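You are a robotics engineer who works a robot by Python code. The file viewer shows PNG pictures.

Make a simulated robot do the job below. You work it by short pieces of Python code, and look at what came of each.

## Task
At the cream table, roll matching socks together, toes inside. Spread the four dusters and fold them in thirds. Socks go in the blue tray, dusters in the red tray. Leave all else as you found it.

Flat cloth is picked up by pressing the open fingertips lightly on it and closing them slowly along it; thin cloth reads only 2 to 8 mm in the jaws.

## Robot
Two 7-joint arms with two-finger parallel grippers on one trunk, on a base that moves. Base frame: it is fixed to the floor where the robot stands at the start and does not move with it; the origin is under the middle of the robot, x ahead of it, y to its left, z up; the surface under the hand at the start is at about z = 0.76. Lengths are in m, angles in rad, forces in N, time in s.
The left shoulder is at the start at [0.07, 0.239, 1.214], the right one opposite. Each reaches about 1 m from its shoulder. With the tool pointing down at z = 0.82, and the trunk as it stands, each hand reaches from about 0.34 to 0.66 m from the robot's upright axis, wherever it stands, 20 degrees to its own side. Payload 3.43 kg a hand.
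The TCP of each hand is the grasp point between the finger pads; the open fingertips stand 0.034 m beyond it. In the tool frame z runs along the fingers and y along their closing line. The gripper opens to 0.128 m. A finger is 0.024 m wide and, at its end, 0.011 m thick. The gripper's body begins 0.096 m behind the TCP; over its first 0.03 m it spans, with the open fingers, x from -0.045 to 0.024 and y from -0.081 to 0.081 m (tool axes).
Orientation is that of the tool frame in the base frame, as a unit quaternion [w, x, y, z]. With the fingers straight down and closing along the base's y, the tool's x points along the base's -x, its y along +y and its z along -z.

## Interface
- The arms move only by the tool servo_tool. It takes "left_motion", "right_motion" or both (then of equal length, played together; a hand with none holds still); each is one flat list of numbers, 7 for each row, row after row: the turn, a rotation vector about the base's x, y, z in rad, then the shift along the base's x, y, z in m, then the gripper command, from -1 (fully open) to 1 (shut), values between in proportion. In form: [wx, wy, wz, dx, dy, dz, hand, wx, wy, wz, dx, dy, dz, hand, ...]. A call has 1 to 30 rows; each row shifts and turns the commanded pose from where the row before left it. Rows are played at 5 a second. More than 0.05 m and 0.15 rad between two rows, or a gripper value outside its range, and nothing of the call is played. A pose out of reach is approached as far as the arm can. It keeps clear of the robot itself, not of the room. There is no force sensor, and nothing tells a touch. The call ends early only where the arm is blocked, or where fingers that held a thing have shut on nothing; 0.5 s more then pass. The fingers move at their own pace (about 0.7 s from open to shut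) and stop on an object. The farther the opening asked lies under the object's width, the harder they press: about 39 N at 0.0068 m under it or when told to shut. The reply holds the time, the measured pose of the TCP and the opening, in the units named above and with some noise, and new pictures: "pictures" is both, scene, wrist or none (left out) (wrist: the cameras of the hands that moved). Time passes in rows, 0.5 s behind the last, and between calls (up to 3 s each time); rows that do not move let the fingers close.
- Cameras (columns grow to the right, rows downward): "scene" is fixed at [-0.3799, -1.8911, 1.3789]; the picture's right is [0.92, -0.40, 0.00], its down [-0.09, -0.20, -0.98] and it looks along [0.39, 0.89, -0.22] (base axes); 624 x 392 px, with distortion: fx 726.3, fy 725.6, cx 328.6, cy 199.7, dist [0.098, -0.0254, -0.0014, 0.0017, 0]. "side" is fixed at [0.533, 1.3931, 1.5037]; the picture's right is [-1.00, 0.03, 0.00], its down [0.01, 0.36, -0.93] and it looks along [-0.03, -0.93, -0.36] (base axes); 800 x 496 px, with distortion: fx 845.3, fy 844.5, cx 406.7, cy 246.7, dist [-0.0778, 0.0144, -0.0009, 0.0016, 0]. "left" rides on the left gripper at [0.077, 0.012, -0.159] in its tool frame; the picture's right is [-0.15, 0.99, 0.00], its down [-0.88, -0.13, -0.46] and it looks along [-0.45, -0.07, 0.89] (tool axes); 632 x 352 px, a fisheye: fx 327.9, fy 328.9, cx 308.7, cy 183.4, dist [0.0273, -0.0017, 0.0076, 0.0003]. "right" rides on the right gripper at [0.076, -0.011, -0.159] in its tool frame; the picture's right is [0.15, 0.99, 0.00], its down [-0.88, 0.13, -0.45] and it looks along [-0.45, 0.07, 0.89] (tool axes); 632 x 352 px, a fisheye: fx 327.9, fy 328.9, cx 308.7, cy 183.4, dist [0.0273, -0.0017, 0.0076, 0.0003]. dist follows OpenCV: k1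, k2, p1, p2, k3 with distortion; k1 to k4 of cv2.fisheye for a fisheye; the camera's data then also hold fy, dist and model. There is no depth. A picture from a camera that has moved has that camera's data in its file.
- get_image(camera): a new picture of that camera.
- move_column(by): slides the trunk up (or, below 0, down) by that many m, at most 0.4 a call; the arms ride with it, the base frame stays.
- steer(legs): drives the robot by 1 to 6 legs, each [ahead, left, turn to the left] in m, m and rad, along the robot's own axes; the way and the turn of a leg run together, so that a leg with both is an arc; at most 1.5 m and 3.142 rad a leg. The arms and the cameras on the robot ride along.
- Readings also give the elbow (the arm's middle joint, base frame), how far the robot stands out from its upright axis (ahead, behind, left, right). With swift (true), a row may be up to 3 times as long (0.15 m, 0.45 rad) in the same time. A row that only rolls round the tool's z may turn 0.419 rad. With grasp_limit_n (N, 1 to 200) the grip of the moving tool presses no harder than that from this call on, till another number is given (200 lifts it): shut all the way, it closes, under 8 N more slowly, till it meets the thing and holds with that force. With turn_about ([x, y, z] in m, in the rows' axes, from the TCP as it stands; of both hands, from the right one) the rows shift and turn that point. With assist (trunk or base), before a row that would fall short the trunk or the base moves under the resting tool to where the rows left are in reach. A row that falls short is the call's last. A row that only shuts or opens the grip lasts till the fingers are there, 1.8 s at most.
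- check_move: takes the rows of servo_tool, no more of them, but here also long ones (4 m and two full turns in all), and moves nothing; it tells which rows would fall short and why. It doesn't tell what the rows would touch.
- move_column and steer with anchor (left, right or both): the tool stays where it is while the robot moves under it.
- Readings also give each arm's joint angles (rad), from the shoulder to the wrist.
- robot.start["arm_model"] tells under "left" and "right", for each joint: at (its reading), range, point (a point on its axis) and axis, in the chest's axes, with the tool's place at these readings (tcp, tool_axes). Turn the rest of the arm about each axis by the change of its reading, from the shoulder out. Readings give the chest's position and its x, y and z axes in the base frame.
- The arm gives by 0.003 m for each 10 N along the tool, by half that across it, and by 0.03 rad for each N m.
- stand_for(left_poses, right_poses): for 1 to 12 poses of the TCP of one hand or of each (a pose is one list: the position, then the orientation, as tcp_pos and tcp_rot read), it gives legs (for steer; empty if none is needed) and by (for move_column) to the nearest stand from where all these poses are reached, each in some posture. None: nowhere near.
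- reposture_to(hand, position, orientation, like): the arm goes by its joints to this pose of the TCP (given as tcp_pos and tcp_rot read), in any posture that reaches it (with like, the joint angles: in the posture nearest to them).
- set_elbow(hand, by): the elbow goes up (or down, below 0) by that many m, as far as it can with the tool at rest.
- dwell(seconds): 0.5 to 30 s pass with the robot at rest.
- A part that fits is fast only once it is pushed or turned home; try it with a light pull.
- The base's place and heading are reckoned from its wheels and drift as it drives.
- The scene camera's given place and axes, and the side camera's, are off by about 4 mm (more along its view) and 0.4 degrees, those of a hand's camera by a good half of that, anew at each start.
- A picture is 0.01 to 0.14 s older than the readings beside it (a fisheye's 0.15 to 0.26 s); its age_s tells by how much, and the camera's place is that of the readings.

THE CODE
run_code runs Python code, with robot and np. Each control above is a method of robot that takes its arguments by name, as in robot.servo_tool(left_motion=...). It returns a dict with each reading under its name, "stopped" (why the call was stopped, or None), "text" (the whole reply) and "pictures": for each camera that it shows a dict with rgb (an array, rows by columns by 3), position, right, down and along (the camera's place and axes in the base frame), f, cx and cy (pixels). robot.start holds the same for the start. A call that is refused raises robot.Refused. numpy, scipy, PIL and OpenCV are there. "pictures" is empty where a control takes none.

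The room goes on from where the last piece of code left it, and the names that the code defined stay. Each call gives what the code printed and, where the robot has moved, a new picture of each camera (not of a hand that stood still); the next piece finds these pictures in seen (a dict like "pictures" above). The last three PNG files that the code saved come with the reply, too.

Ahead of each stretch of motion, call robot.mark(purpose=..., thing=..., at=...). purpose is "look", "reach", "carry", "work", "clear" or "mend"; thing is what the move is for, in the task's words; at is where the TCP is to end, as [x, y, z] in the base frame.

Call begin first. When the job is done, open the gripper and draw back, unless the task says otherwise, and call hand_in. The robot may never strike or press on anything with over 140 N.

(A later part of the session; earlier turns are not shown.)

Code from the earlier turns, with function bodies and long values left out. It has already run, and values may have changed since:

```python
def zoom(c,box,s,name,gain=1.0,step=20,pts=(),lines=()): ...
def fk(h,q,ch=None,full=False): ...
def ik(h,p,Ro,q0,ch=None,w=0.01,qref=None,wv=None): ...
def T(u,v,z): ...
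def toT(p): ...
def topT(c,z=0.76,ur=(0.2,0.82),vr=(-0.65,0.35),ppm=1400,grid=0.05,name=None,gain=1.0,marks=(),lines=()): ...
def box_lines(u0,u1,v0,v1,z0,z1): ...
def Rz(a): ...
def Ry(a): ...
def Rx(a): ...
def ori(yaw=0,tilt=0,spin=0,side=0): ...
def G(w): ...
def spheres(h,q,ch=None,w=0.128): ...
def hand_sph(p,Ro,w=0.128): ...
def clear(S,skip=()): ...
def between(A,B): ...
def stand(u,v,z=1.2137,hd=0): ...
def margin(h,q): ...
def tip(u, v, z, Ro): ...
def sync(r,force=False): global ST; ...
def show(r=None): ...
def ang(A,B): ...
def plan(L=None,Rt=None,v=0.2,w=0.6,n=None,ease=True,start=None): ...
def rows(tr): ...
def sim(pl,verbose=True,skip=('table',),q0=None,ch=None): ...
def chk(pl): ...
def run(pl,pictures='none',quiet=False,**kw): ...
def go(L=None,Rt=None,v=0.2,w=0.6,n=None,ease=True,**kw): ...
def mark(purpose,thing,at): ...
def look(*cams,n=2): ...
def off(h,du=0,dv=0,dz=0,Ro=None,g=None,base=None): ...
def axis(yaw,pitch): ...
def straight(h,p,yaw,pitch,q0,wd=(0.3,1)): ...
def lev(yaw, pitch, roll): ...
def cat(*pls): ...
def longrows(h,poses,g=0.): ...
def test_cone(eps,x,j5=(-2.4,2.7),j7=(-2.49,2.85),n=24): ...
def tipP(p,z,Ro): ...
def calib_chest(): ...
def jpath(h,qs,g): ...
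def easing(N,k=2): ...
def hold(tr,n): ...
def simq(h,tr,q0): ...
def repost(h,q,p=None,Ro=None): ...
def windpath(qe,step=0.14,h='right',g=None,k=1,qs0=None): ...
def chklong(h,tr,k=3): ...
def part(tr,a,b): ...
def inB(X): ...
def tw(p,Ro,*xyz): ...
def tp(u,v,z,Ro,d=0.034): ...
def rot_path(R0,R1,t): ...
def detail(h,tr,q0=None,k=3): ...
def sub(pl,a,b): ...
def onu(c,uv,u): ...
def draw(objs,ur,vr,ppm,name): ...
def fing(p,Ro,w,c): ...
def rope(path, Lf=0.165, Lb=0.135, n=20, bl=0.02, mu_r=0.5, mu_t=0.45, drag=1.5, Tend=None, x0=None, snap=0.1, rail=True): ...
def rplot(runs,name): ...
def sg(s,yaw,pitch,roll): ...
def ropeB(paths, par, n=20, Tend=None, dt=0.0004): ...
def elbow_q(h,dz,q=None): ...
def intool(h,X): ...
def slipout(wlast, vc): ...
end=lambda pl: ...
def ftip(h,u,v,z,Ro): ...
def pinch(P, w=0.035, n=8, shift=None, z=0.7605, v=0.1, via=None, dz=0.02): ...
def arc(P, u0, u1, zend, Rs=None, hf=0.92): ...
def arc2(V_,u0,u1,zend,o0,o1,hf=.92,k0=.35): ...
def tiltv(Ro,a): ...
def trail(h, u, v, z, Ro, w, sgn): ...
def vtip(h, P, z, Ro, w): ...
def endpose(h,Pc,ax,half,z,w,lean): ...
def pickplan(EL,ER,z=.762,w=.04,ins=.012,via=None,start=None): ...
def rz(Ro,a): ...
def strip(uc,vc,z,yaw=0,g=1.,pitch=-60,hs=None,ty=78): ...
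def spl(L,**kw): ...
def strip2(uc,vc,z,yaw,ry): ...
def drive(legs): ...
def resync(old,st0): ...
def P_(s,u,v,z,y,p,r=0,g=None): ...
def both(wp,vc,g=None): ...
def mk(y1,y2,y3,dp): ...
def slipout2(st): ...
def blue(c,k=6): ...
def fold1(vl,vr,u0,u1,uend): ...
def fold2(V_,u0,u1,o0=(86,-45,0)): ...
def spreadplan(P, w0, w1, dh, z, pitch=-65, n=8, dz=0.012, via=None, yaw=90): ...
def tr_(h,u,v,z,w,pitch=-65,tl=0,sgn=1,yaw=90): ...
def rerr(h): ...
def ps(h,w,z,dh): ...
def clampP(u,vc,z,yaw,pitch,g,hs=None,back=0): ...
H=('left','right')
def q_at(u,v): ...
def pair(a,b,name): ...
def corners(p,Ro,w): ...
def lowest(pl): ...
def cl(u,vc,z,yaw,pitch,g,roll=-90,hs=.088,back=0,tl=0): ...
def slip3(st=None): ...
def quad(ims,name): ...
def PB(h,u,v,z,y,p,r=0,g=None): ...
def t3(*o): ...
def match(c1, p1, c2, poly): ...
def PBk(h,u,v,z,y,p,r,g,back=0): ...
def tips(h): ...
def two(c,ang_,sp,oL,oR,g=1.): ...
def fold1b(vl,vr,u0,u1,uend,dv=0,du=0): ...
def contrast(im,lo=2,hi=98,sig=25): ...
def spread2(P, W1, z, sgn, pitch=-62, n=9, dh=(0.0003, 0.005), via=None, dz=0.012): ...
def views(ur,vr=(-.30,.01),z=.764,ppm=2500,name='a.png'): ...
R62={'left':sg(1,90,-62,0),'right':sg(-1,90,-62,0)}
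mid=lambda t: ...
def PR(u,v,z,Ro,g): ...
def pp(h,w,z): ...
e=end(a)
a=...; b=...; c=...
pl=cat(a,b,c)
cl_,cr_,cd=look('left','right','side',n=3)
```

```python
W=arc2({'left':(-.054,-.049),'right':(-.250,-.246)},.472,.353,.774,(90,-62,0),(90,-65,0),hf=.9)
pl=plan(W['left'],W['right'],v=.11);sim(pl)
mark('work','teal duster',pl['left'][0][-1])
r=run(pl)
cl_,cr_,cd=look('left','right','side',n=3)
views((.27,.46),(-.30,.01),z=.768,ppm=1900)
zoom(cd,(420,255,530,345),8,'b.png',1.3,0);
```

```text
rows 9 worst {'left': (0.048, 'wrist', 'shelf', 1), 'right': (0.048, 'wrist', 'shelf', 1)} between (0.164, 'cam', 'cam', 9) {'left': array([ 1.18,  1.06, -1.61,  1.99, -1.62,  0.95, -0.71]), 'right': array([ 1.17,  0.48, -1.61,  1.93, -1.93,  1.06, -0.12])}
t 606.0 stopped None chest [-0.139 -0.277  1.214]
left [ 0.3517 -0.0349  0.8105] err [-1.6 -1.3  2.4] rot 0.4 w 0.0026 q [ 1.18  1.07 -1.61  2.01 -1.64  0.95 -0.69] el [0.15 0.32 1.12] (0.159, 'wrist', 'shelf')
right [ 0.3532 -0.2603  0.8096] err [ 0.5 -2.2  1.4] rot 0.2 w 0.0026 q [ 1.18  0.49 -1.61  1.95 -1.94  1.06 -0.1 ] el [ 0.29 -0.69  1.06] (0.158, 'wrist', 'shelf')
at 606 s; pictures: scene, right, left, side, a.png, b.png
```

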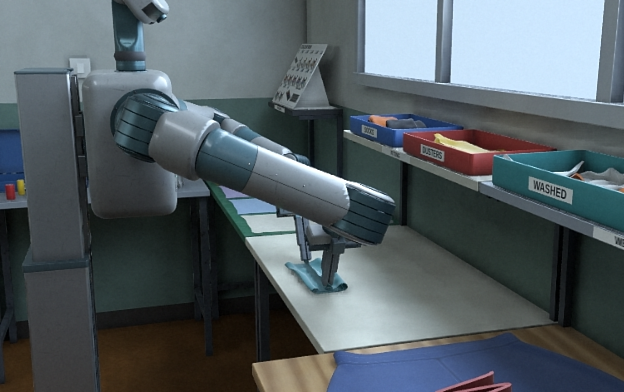

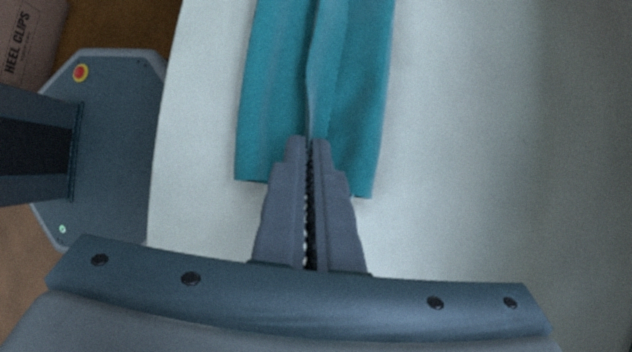

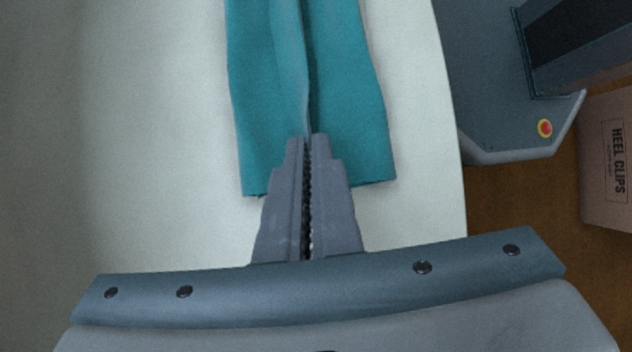

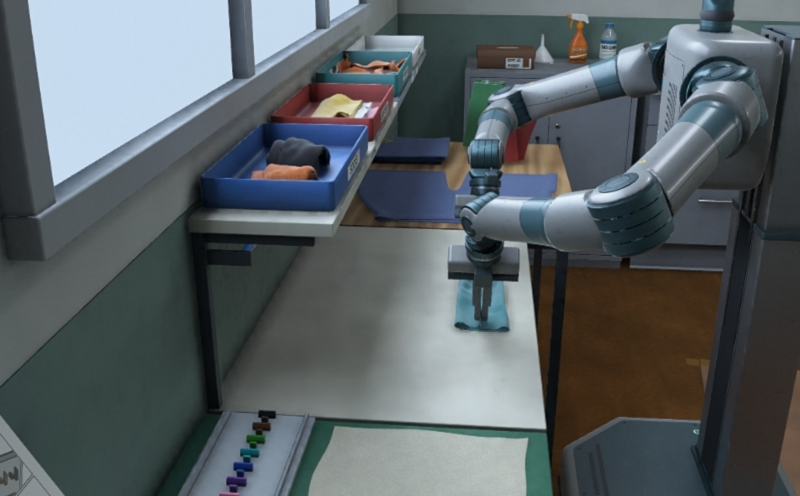

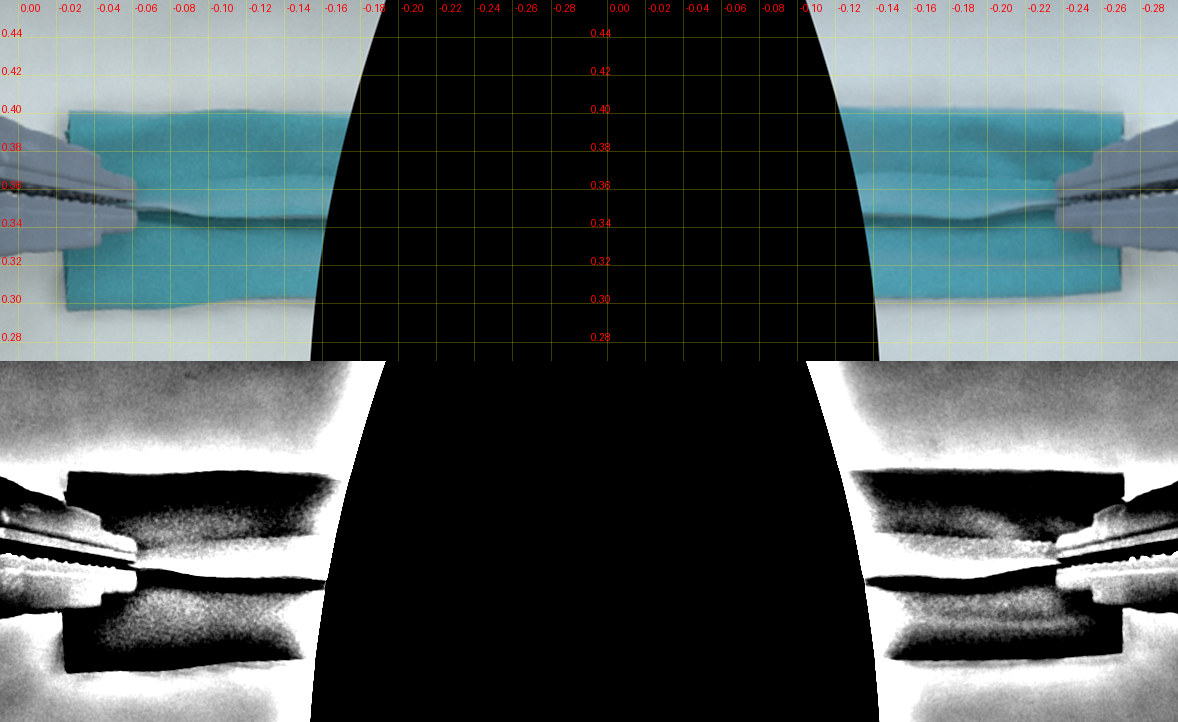

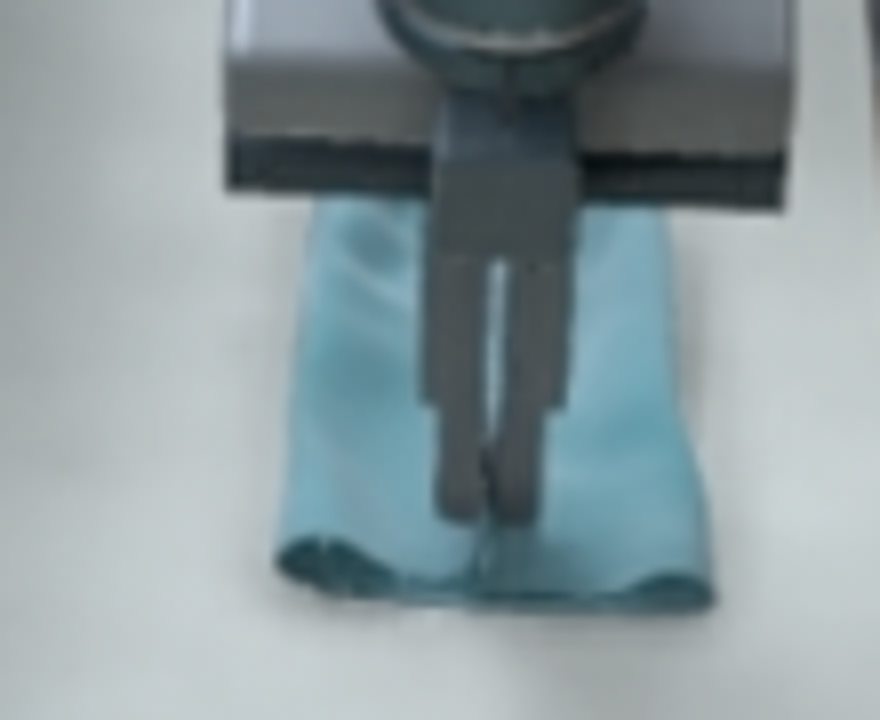

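```python
s2=plan(*[[off(h,dz=.001,g=G(.026))] for h in H],n=2,ease=False);s2={h:hold(t,5) for h,t in s2.items()}
e=end(s2)
s3=plan(*[[off(h,dz=.015,du=.004,base=e[h]),off(h,dz=.018,du=.016,base=e[h])] for h in H],n=3,start=e)
pl=cat(s2,s3)
r=run(pl)
cl_,cr_,cd=look('left','right','side',n=3)
views((.27,.46),(-.30,.01),z=.770,ppm=1900)
zoom(cd,(420,255,530,345),8,'b.png',1.3,0);
```

```text
t 608.9 stopped None chest [-0.139 -0.277  1.214]
left [ 0.3675 -0.0349  0.8292] err [-1.8 -1.3  2.1] rot 0.3 w 0.0255 q [ 1.21  1.06 -1.59  1.99 -1.58  0.99 -0.71] el [0.15 0.32 1.13] (0.141, 'wrist', 'shelf')
right [ 0.3688 -0.2601  0.8283] err [ 0.1 -2.   1.1] rot 0.6 w 0.0255 q [ 1.22  0.48 -1.59  1.93 -1.89  1.08 -0.12] el [ 0.29 -0.69  1.08] (0.14, 'wrist', 'shelf')
at 609 s; pictures: scene, right, left, side, a.png, b.png
```

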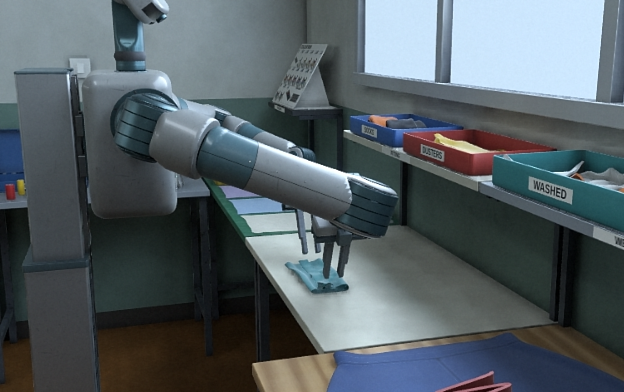

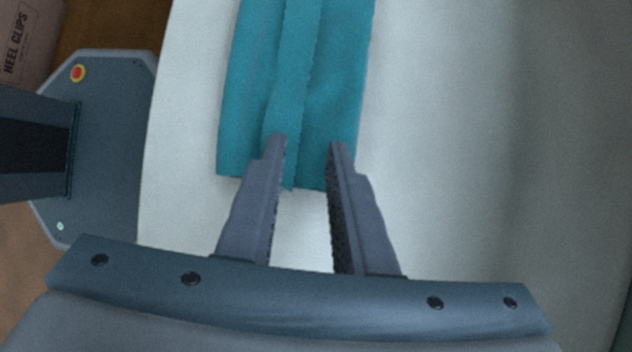

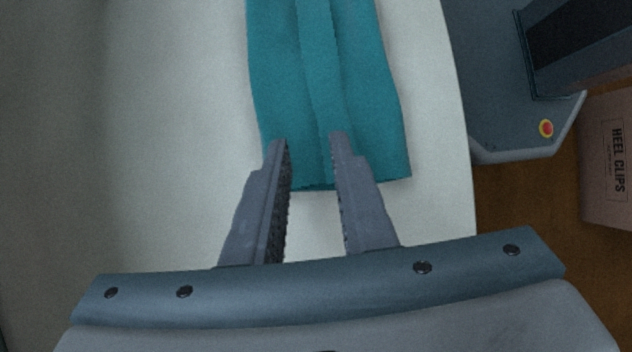

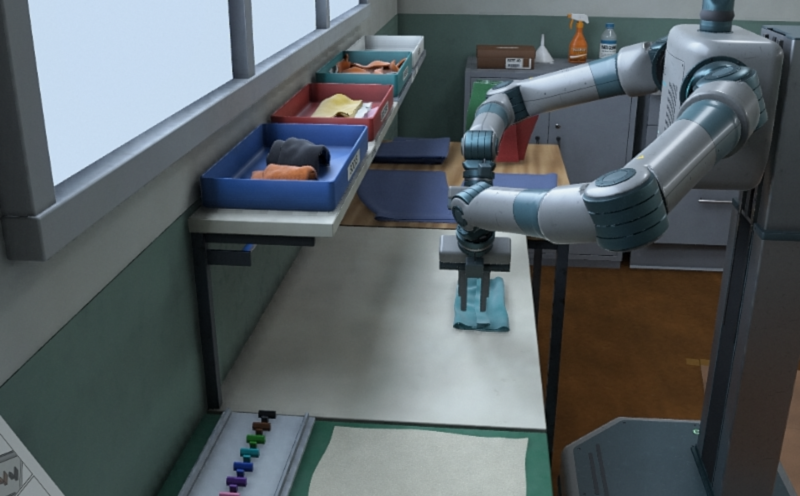

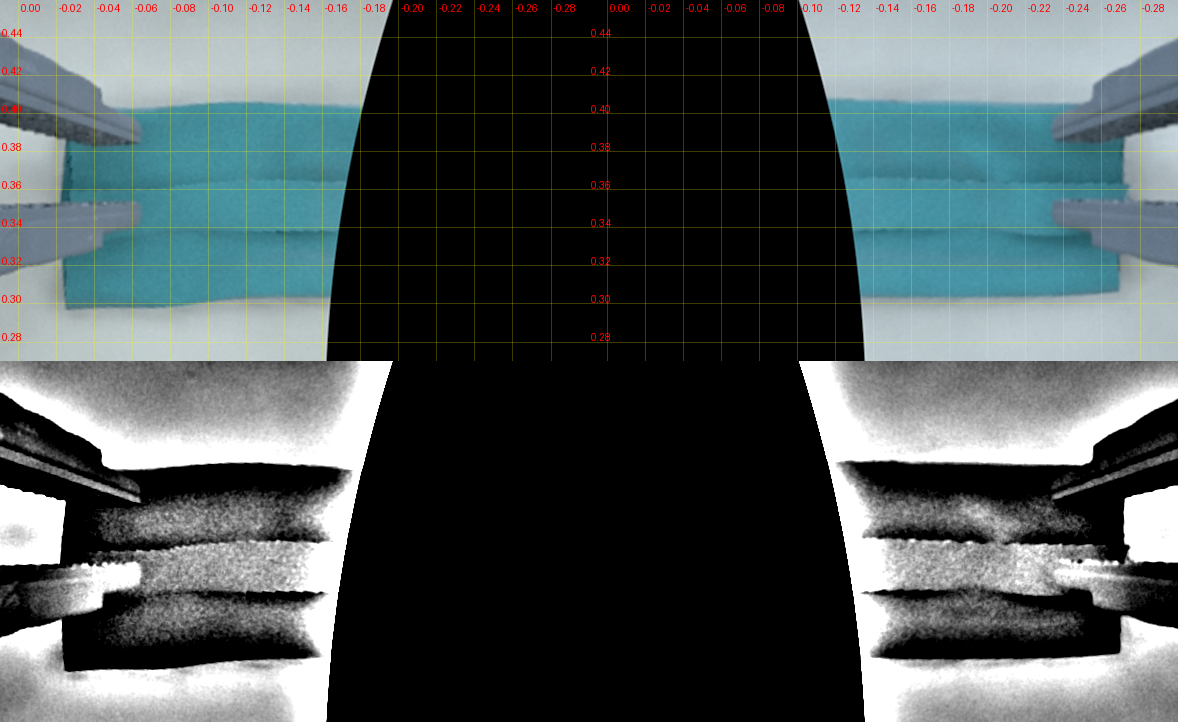

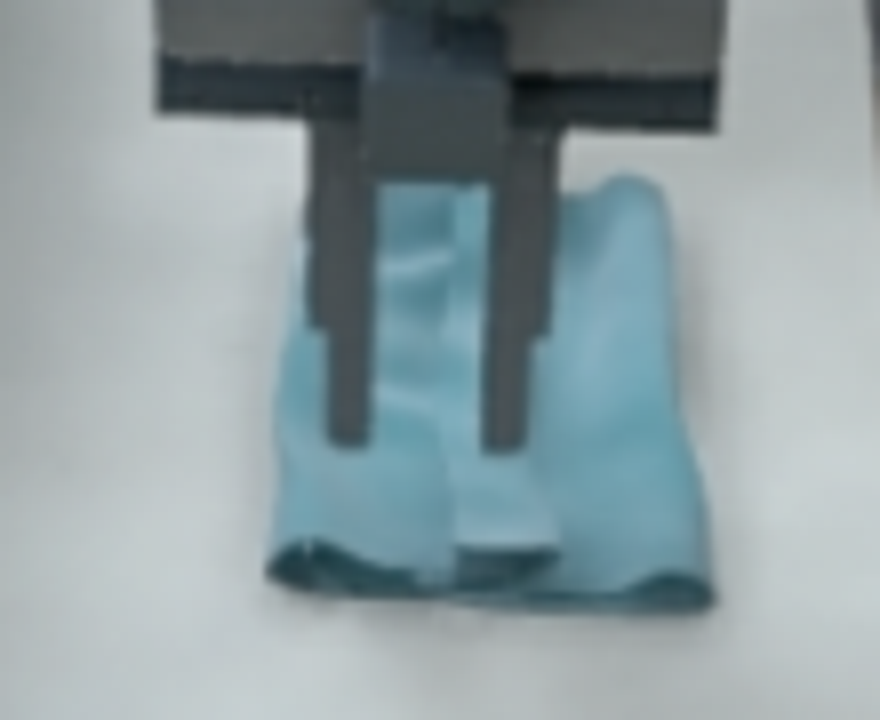

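```python
P={'left':(.386,-.054),'right':(.387,-.241)}
a,b,c=spread2(P,{'left':.068,'right':.068},.7615,1,pitch=-65,dz=.022,n=10)
pl=cat(a,b,c);sim(pl);print(lowest(pl))
mark('work','teal duster',pl['left'][0][-1])
r=run(pl)
cl_,cr_,cd=look('left','right','side',n=3)
views((.27,.46),(-.30,.01),z=.767,ppm=1900)
zoom(cd,(420,255,530,345),8,'b.png',1.3,0);
```

```text
rows 16 worst {'left': (0.105, 'body', 'table', 8), 'right': (0.105, 'body', 'table', 8)} between (0.154, 'cam', 'cam', 3) {'left': array([ 1.17,  1.02, -1.61,  1.93, -1.56,  0.99, -0.73]), 'right': array([ 1.17,  0.46, -1.61,  1.86, -1.84,  1.05, -0.17])}
{'left': [0.791, 0.789, 0.784, 0.782, 0.776, 0.765, 0.76, 0.76, 0.76, 0.76, 0.76, 0.76, 0.76, 0.76, 0.76, 0.76, 0.76], 'right': [0.791, 0.789, 0.784, 0.782, 0.776, 0.765, 0.76, 0.76, 0.76, 0.76, 0.76, 0.76, 0.76, 0.76, 0.76, 0.76, 0.76]}
t 613.3 stopped None chest [-0.14  -0.277  1.214]
left [ 0.354  -0.04    0.8019] err [-0.4 -1.4  3.5] rot 0.4 w 0.0676 q [ 1.18  1.03 -1.62  1.96 -1.58  0.98 -0.71] el [0.16 0.31 1.12] (0.147, 'wrist', 'shelf')
right [ 0.3558 -0.2553  0.8022] err [ 1.1 -2.1  3.7] rot 0.9 w 0.0658 q [ 1.18  0.47 -1.62  1.89 -1.87  1.05 -0.14] el [ 0.29 -0.68  1.06] (0.146, 'wrist', 'shelf')
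at 613 s; pictures: scene, right, left, side, a.png, b.png
```

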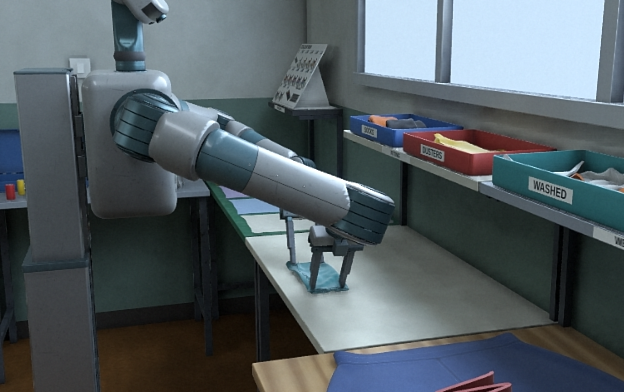

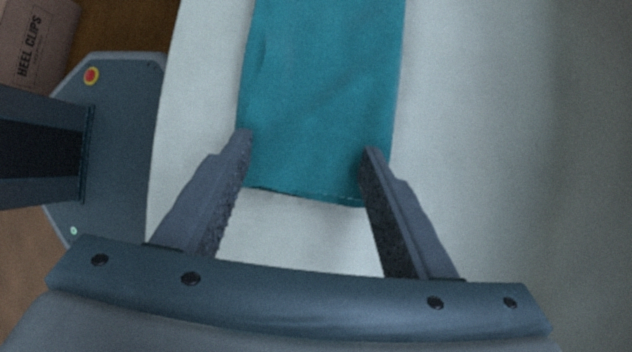

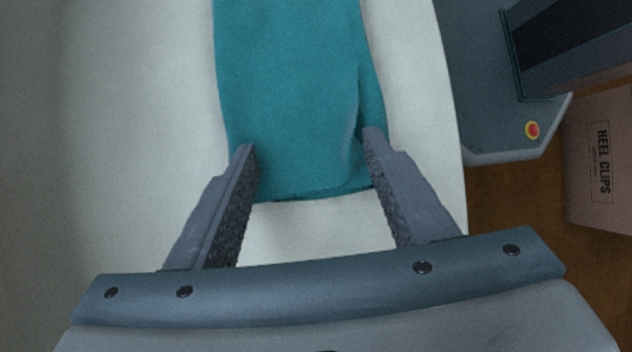

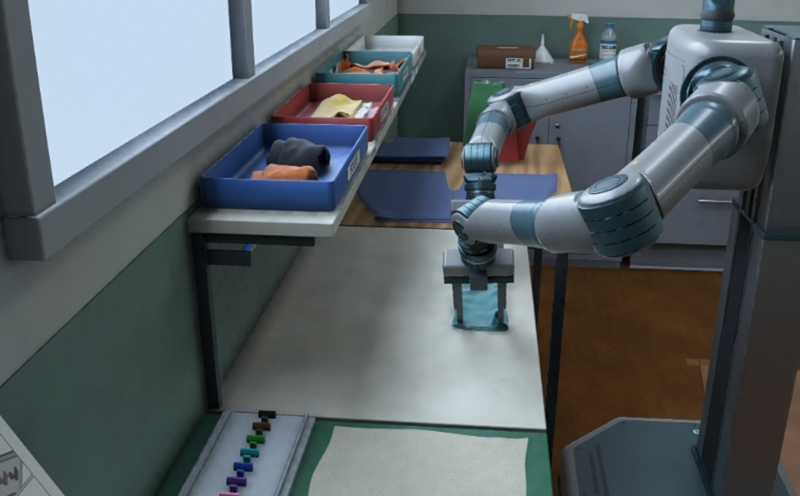

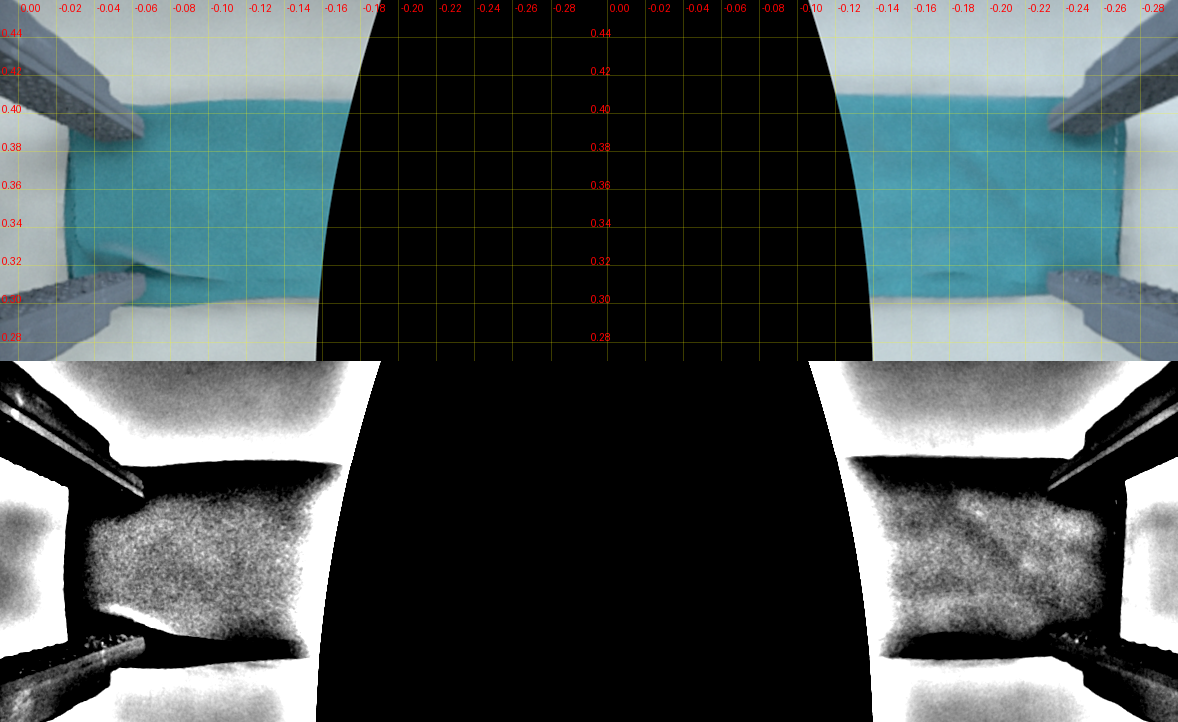

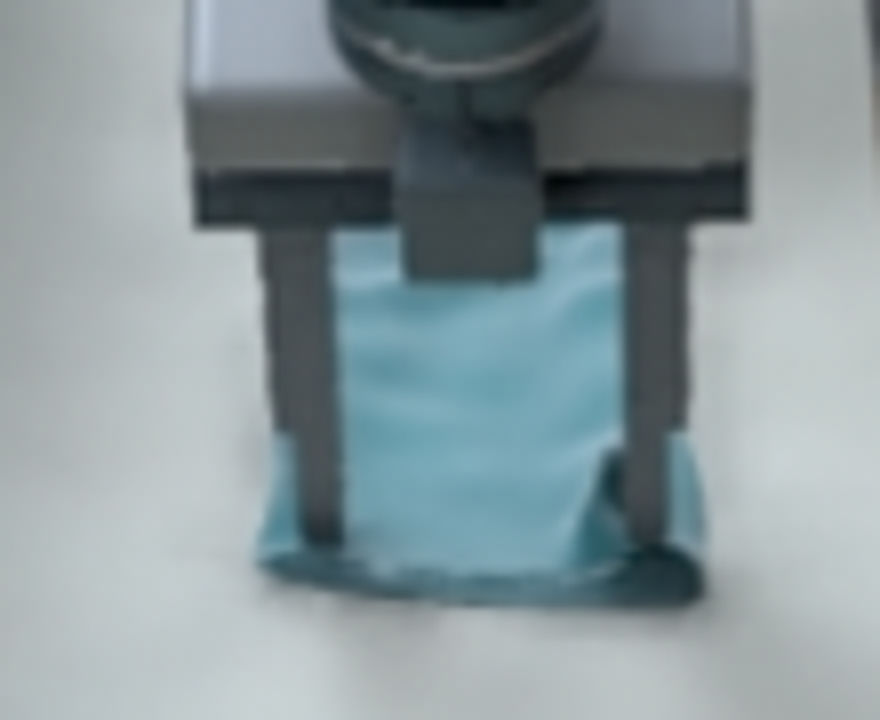

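```python
VG=-.1485
a=plan(*[[tr_(h,P[h][0],P[h][1],.7621,.067,-65,0,1)] for h in H],n=2)
b=plan(*[[tr_(h,P[h][0]+du,P[h][1],.7621,.067,-65,0,1)] for h,du in(('left',-.089),('right',-.094))],v=.08,start=end(a))
e=end(b)
up=[off(h,dz=.022,base=e[h]) for h in H]
c=spl([up,cl(.227,VG,.815,88.5,-48,G(.07),hs=.098)],v=.12,w=.7,start=e)
pl=cat(a,b,c);sim(pl);print(lowest(pl));print(len(pl['left'][0]))
Q=detail('right',pl['right'],k=4)
```

```text
rows 23 worst {'left': (0.102, 'body', 'table', 23), 'right': (0.101, 'elbow', 'wood', 23)} between (0.146, 'finger', 'finger', 18) {'left': array([ 1.03,  1.36, -1.63,  2.26, -1.43,  0.64,  0.62]), 'right': array([ 0.72,  0.65, -1.26,  2.33, -2.18,  1.09,  1.51])}
{'left': [0.76, 0.76, 0.76, 0.76, 0.76, 0.76, 0.76, 0.76, 0.76, 0.76, 0.774, 0.783, 0.783, 0.784, 0.783, 0.783, 0.783, 0.783, 0.782, 0.782, 0.782, 0.782, 0.782, 0.782], 'right': [0.76, 0.76, 0.76, 0.76, 0.76, 0.76, 0.76, 0.76, 0.76, 0.76, 0.774, 0.783, 0.783, 0.784, 0.784, 0.783, 0.783, 0.783, 0.782, 0.782, 0.782, 0.782, 0.782, 0.783]}
24
0 [ 1.18  0.47 -1.62  1.89 -1.87  1.05 -0.14] el [ 0.29 -0.68  1.06] (0.154, 'fore', 'shelf') (0.114, 'body', 'table')
4 [ 1.15  0.47 -1.63  1.97 -1.99  1.05 -0.05] el [ 0.28 -0.69  1.05] (0.188, 'fore', 'shelf') (0.108, 'body', 'table')
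8 [ 1.1   0.49 -1.65  2.15 -2.13  1.11  0.12] el [ 0.27 -0.69  1.03] (0.184, 'elbow', 'wood') (0.108, 'body', 'table')
12 [ 1.09  0.51 -1.58  2.19 -2.08  1.14  0.31] el [ 0.27 -0.7   1.04] (0.186, 'elbow', 'wood') (0.127, 'body', 'table')
16 [ 0.98  0.57 -1.46  2.22 -2.04  1.11  0.73] el [ 0.24 -0.72  1.01] (0.158, 'elbow', 'wood') (0.115, 'body', 'table')
20 [ 0.83  0.62 -1.34  2.28 -2.1   1.09  1.2 ] el [ 0.2  -0.74  0.97] (0.124, 'elbow', 'wood') (0.105, 'body', 'table')
23 [ 0.72  0.65 -1.26  2.33 -2.18  1.09  1.51] el [ 0.17 -0.75  0.95] (0.101, 'elbow', 'wood') (0.102, 'body', 'table')
at 613 s; pictures: none, as the robot has not moved
```

```python
mark('carry','teal duster',end(b)['left'][0])
r=run(cat(a,b),quiet=True)
mark('reach','teal duster',c['left'][0][-1])
r=run(c)
cl_,cr_,cd=look('left','right','side',n=3)
views((.16,.36),(-.31,.02),z=.765,ppm=1800)
zoom(cd,(460,255,570,345),8,'b.png',1.3,0);
```

```text
t 619.6 stopped None chest [-0.14  -0.277  1.215]
left [ 0.2254 -0.0277  0.841 ] err [-1.3 -0.9  2.5] rot 0.3 w 0.0697 q [ 0.99  1.37 -1.58  2.28 -1.46  0.65  0.65] el [0.03 0.37 1.15] (0.222, 'body', 'green')
right [ 0.2261 -0.2688  0.8397] err [-0.  -1.7  1.1] rot 0.6 w 0.0686 q [ 0.73  0.65 -1.27  2.35 -2.18  1.1   1.52] el [ 0.17 -0.75  0.95] (0.104, 'elbow', 'wood')
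at 620 s; pictures: scene, right, left, side, a.png, b.png
```

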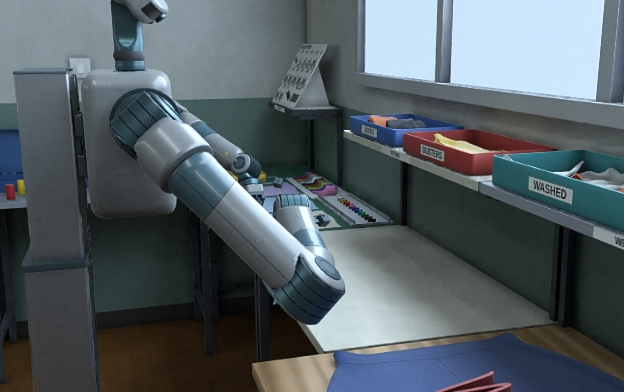

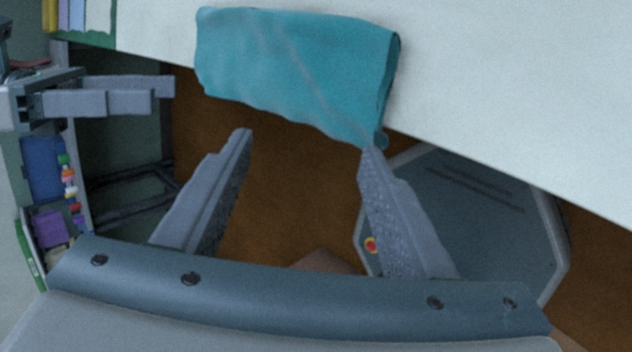

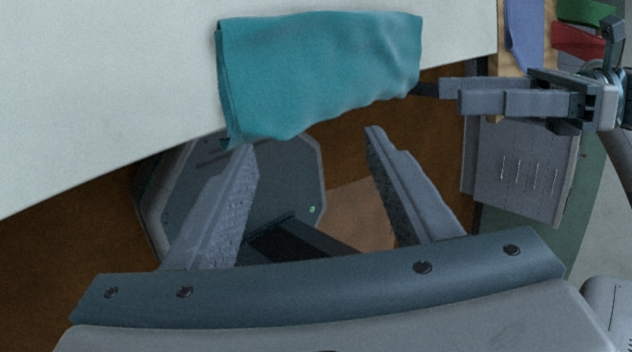

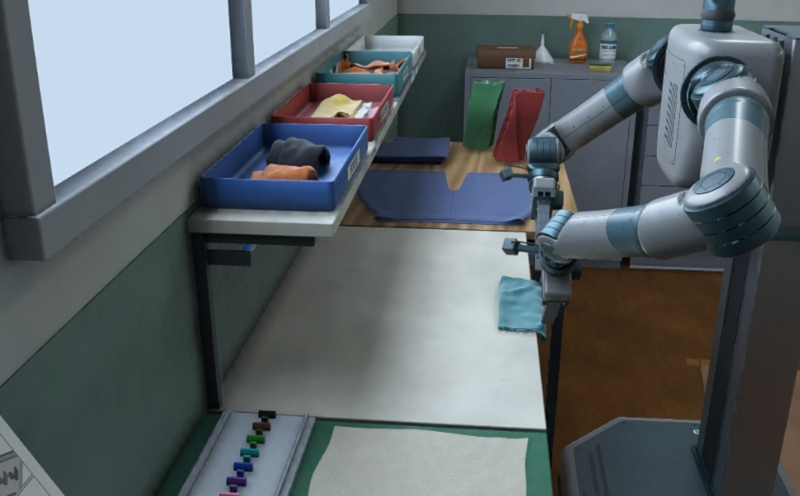

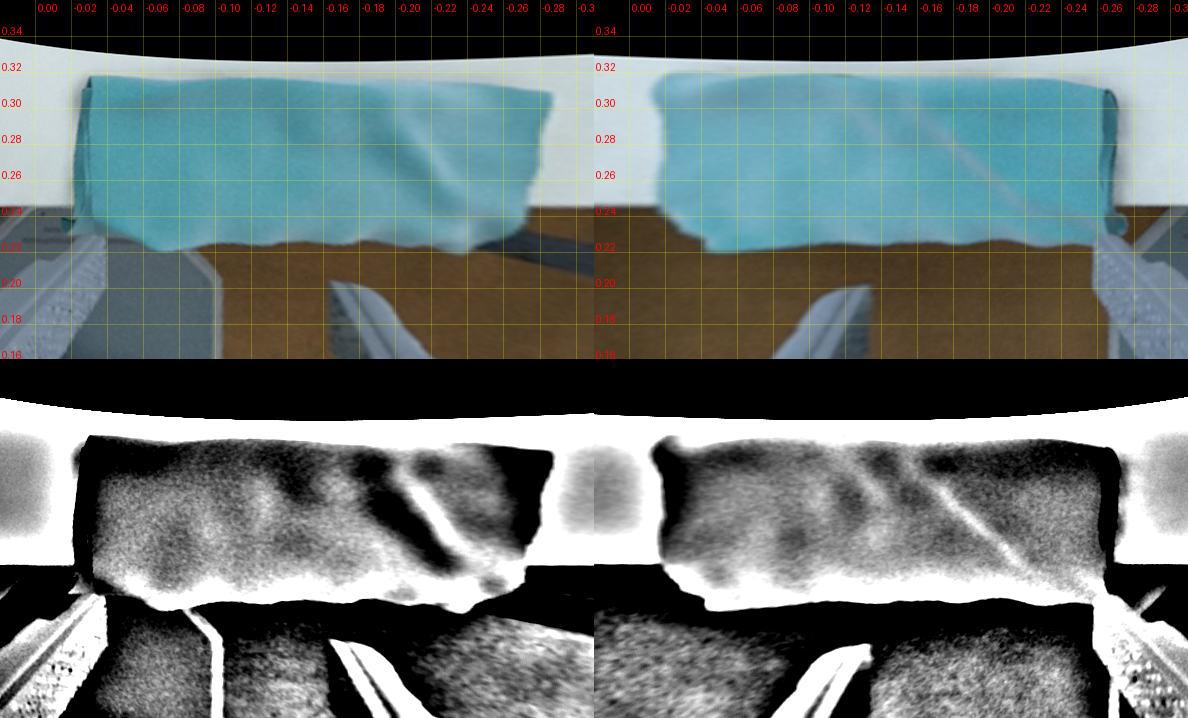

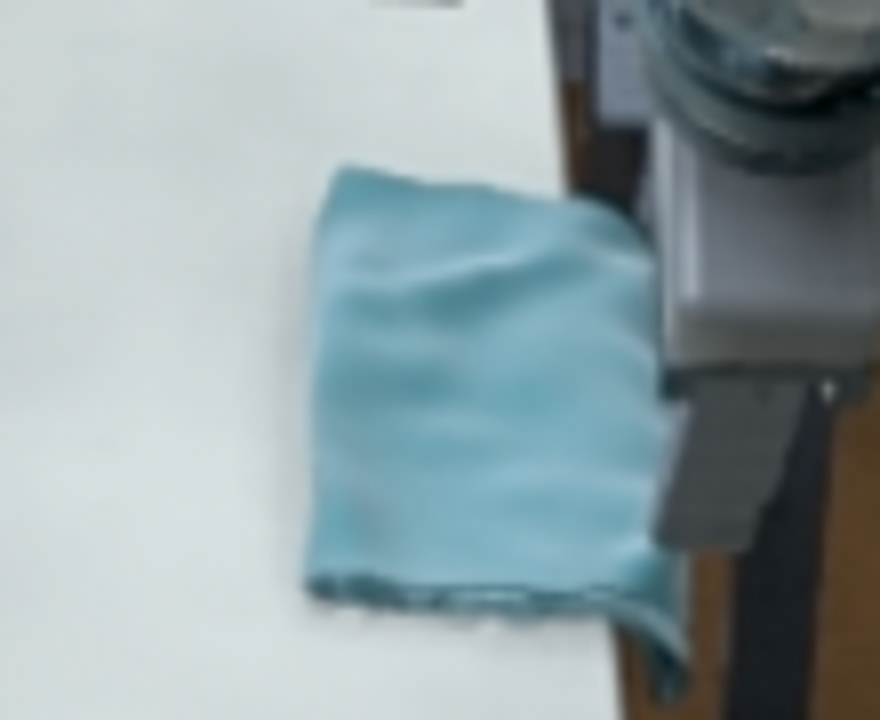

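```python
VG=-.147
pl=spl([cl(.227,VG,.783,88.5,-46,G(.076),hs=.116),cl(.227,VG,.753,88.5,-45,G(.078),hs=.111),cl(.2275,VG,.753,88.5,-45,G(.078),hs=.083)],v=.08)
sim(pl);Q=detail('right',pl['right'],k=3)
for h in H: print(corners(pl[h][0][-1],pl[h][1][-1],.078).round(3))
```

```text
rows 8 worst {'left': (0.034, 'body', 'table', 6), 'right': (0.034, 'body', 'table', 6)} between (0.125, 'finger', 'finger', 8) {'left': array([ 0.88,  1.27, -1.63,  2.13, -1.39,  0.52,  0.46]), 'right': array([ 0.62,  0.63, -1.31,  2.19, -2.25,  0.92,  1.38])}
0 [ 0.73  0.65 -1.27  2.35 -2.18  1.1   1.52] el [ 0.17 -0.75  0.95] (0.104, 'elbow', 'wood') (0.107, 'body', 'table')
3 [ 0.67  0.71 -1.28  2.29 -2.18  0.96  1.4 ] el [ 0.14 -0.78  0.95] (0.101, 'elbow', 'wood') (0.069, 'body', 'table')
6 [ 0.62  0.7  -1.31  2.21 -2.21  0.89  1.34] el [ 0.13 -0.77  0.94] (0.086, 'elbow', 'wood') (0.034, 'body', 'table')
8 [ 0.62  0.63 -1.31  2.19 -2.25  0.92  1.38] el [ 0.14 -0.75  0.92] (0.074, 'elbow', 'wood') (0.034, 'body', 'table')
[[ 0.215 -0.036  0.724]
 [ 0.215 -0.026  0.734]
 [ 0.214 -0.012  0.748]
 [ 0.239 -0.035  0.724]
 [ 0.239 -0.025  0.734]
 [ 0.238 -0.011  0.748]
 [ 0.215 -0.028  0.716]
 [ 0.215 -0.018  0.726]
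 [ 0.214 -0.004  0.74 ]
 [ 0.239 -0.027  0.716]
 [ 0.239 -0.017  0.726]
 [ 0.238 -0.003  0.74 ]
 [ 0.217 -0.091  0.779]
 [ 0.216 -0.081  0.789]
 [ 0.216 -0.067  0.803]
 [ 0.241 -0.09   0.779]
 [ 0.24  -0.08   0.789]
 [ 0.24  -0.066  0.803]
 [ 0.217 -0.099  0.787]
 [ 0.216 -0.089  0.796]
 [ 0.216 -0.075  0.811]
 [ 0.241 -0.098  0.787]
 [ 0.24  -0.088  0.796]
 [ 0.24  -0.074  0.811]]
[[ 0.216 -0.2    0.779]
 [ 0.216 -0.21   0.789]
 [ 0.215 -0.224  0.803]
 [ 0.24  -0.201  0.779]
 [ 0.24  -0.21   0.789]
 [ 0.239 -0.225  0.803]
 [ 0.216 -0.192  0.787]
 [ 0.216 -0.202  0.797]
 [ 0.216 -0.216  0.811]
 [ 0.24  -0.193  0.787]
 [ 0.24  -0.203  0.797]
 [ 0.239 -0.217  0.811]
 [ 0.214 -0.255  0.724]
 [ 0.214 -0.265  0.734]
 [ 0.214 -0.279  0.748]
 [ 0.238 -0.256  0.724]
 [ 0.238 -0.266  0.734]
 [ 0.238 -0.28   0.748]
 [ 0.214 -0.263  0.716]
 [ 0.214 -0.273  0.726]
 [ 0.214 -0.287  0.74 ]
 [ 0.238 -0.263  0.716]
 [ 0.238 -0.273  0.726]
 [ 0.238 -0.287  0.74 ]]
at 620 s; pictures: none, as the robot has not moved
```

```python
mark('reach','teal duster',pl['left'][0][-1])
r=run(pl)
cl_,cr_,cd=look('left','right','side',n=3)
pair(zoom(cl_,(170,0,450,240),2.6,None,1.4,0),zoom(cr_,(170,0,450,240),2.6,None,1.4,0),'a.png')
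zoom(cd,(480,275,590,365),8,'b.png',1.3,0);
```

```text
t 621.5 stopped None chest [-0.14  -0.277  1.215]
left [ 0.2263 -0.0394  0.7773] err [-0.8 -0.4  2.1] rot 0.3 w 0.0788 q [ 0.91  1.28 -1.67  2.15 -1.41  0.51  0.48] el [0.05 0.36 1.12] (0.193, 'wrist', 'green')
right [ 0.2267 -0.2542  0.7758] err [ 0.2 -2.4  0.5] rot 0.5 w 0.0767 q [ 0.61  0.64 -1.3   2.2  -2.25  0.93  1.39] el [ 0.14 -0.75  0.92] (0.074, 'elbow', 'wood')
at 622 s; pictures: scene, right, left, side, a.png, b.png
```

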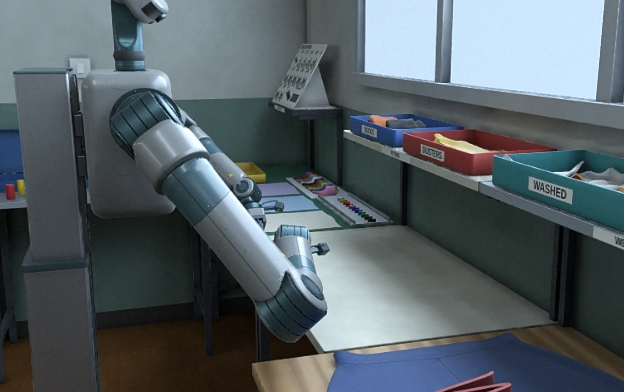

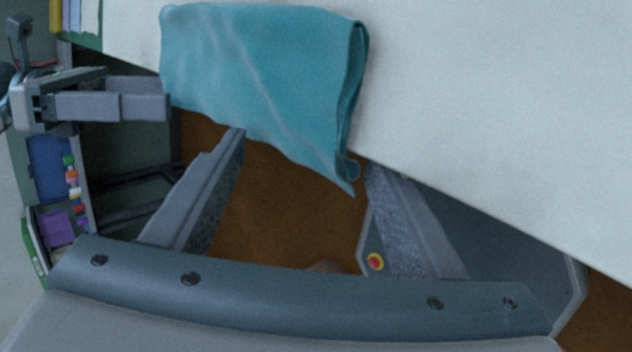

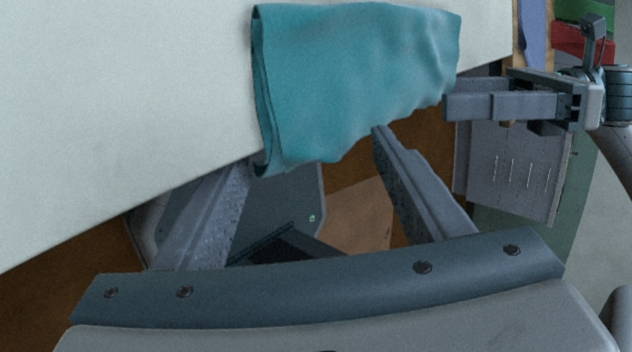

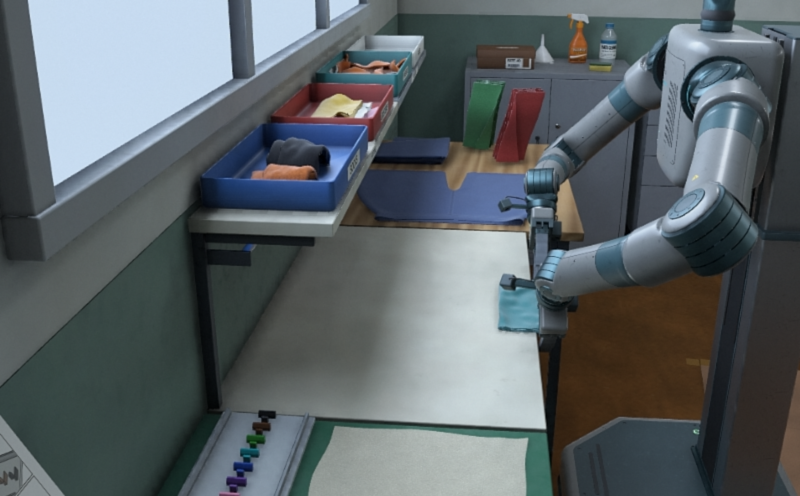

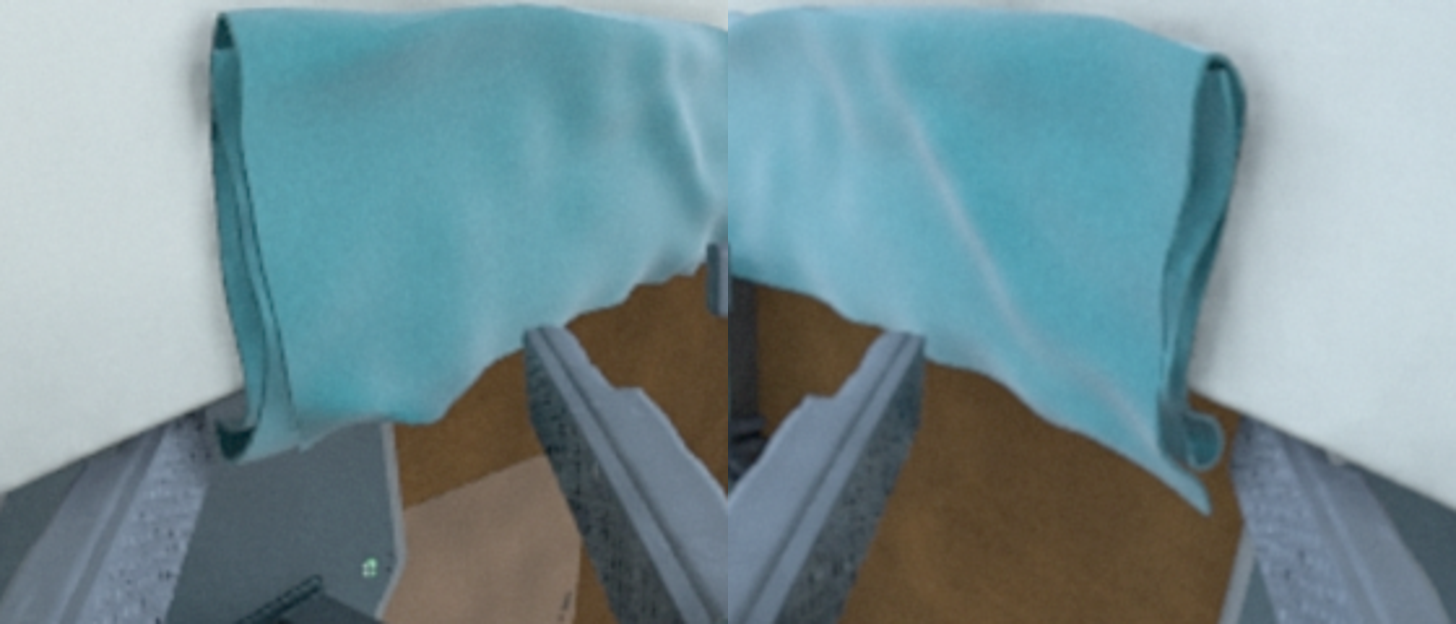

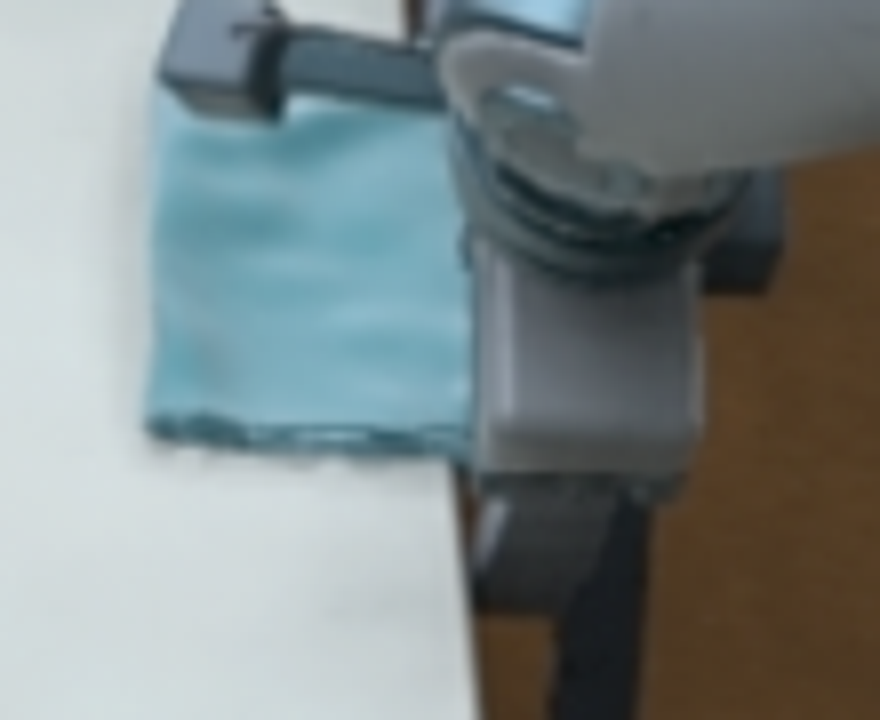

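```python
a=spl([cl(.219,VG,.759,88.5,-45,G(.06),hs=.083),cl(.227,VG,.762,88.5,-45,G(.03),hs=.087)],n=7)
b=spl([cl(.2275,VG,.764,88.5,-45,1.,hs=.0885)],n=4,start=end(a));b={h:hold(t,7) for h,t in b.items()}
pl=cat(a,b);sim(pl)
r=run(pl)
cl_,cr_,cd=look('left','right','side',n=3)
pair(zoom(cl_,(170,0,450,240),2.6,None,1.4,0),zoom(cr_,(170,0,450,240),2.6,None,1.4,0),'a.png')
```

```text
rows 13 worst {'left': (0.036, 'body', 'table', 1), 'right': (0.036, 'body', 'table', 1)} between (0.128, 'finger', 'finger', 1) {'left': array([ 0.92,  1.3 , -1.65,  2.14, -1.36,  0.53,  0.45]), 'right': array([ 0.62,  0.65, -1.29,  2.22, -2.23,  0.94,  1.39])}
t 630.9 stopped None chest [-0.141 -0.277  1.213]
left [ 0.2257 -0.0354  0.7881] err [-1.4 -1.9  1.9] rot 0.3 w 0.0052 q [ 0.92  1.3  -1.65  2.17 -1.38  0.53  0.48] el [0.04 0.36 1.12] (0.198, 'wrist', 'green')
right [ 0.2267 -0.2589  0.7868] err [ 0.2 -1.6  0.5] rot 0.7 w 0.0057 q [ 0.64  0.65 -1.3   2.23 -2.22  0.94  1.4 ] el [ 0.15 -0.75  0.93] (0.081, 'elbow', 'wood')
at 631 s; pictures: scene, right, left, side, a.png
```

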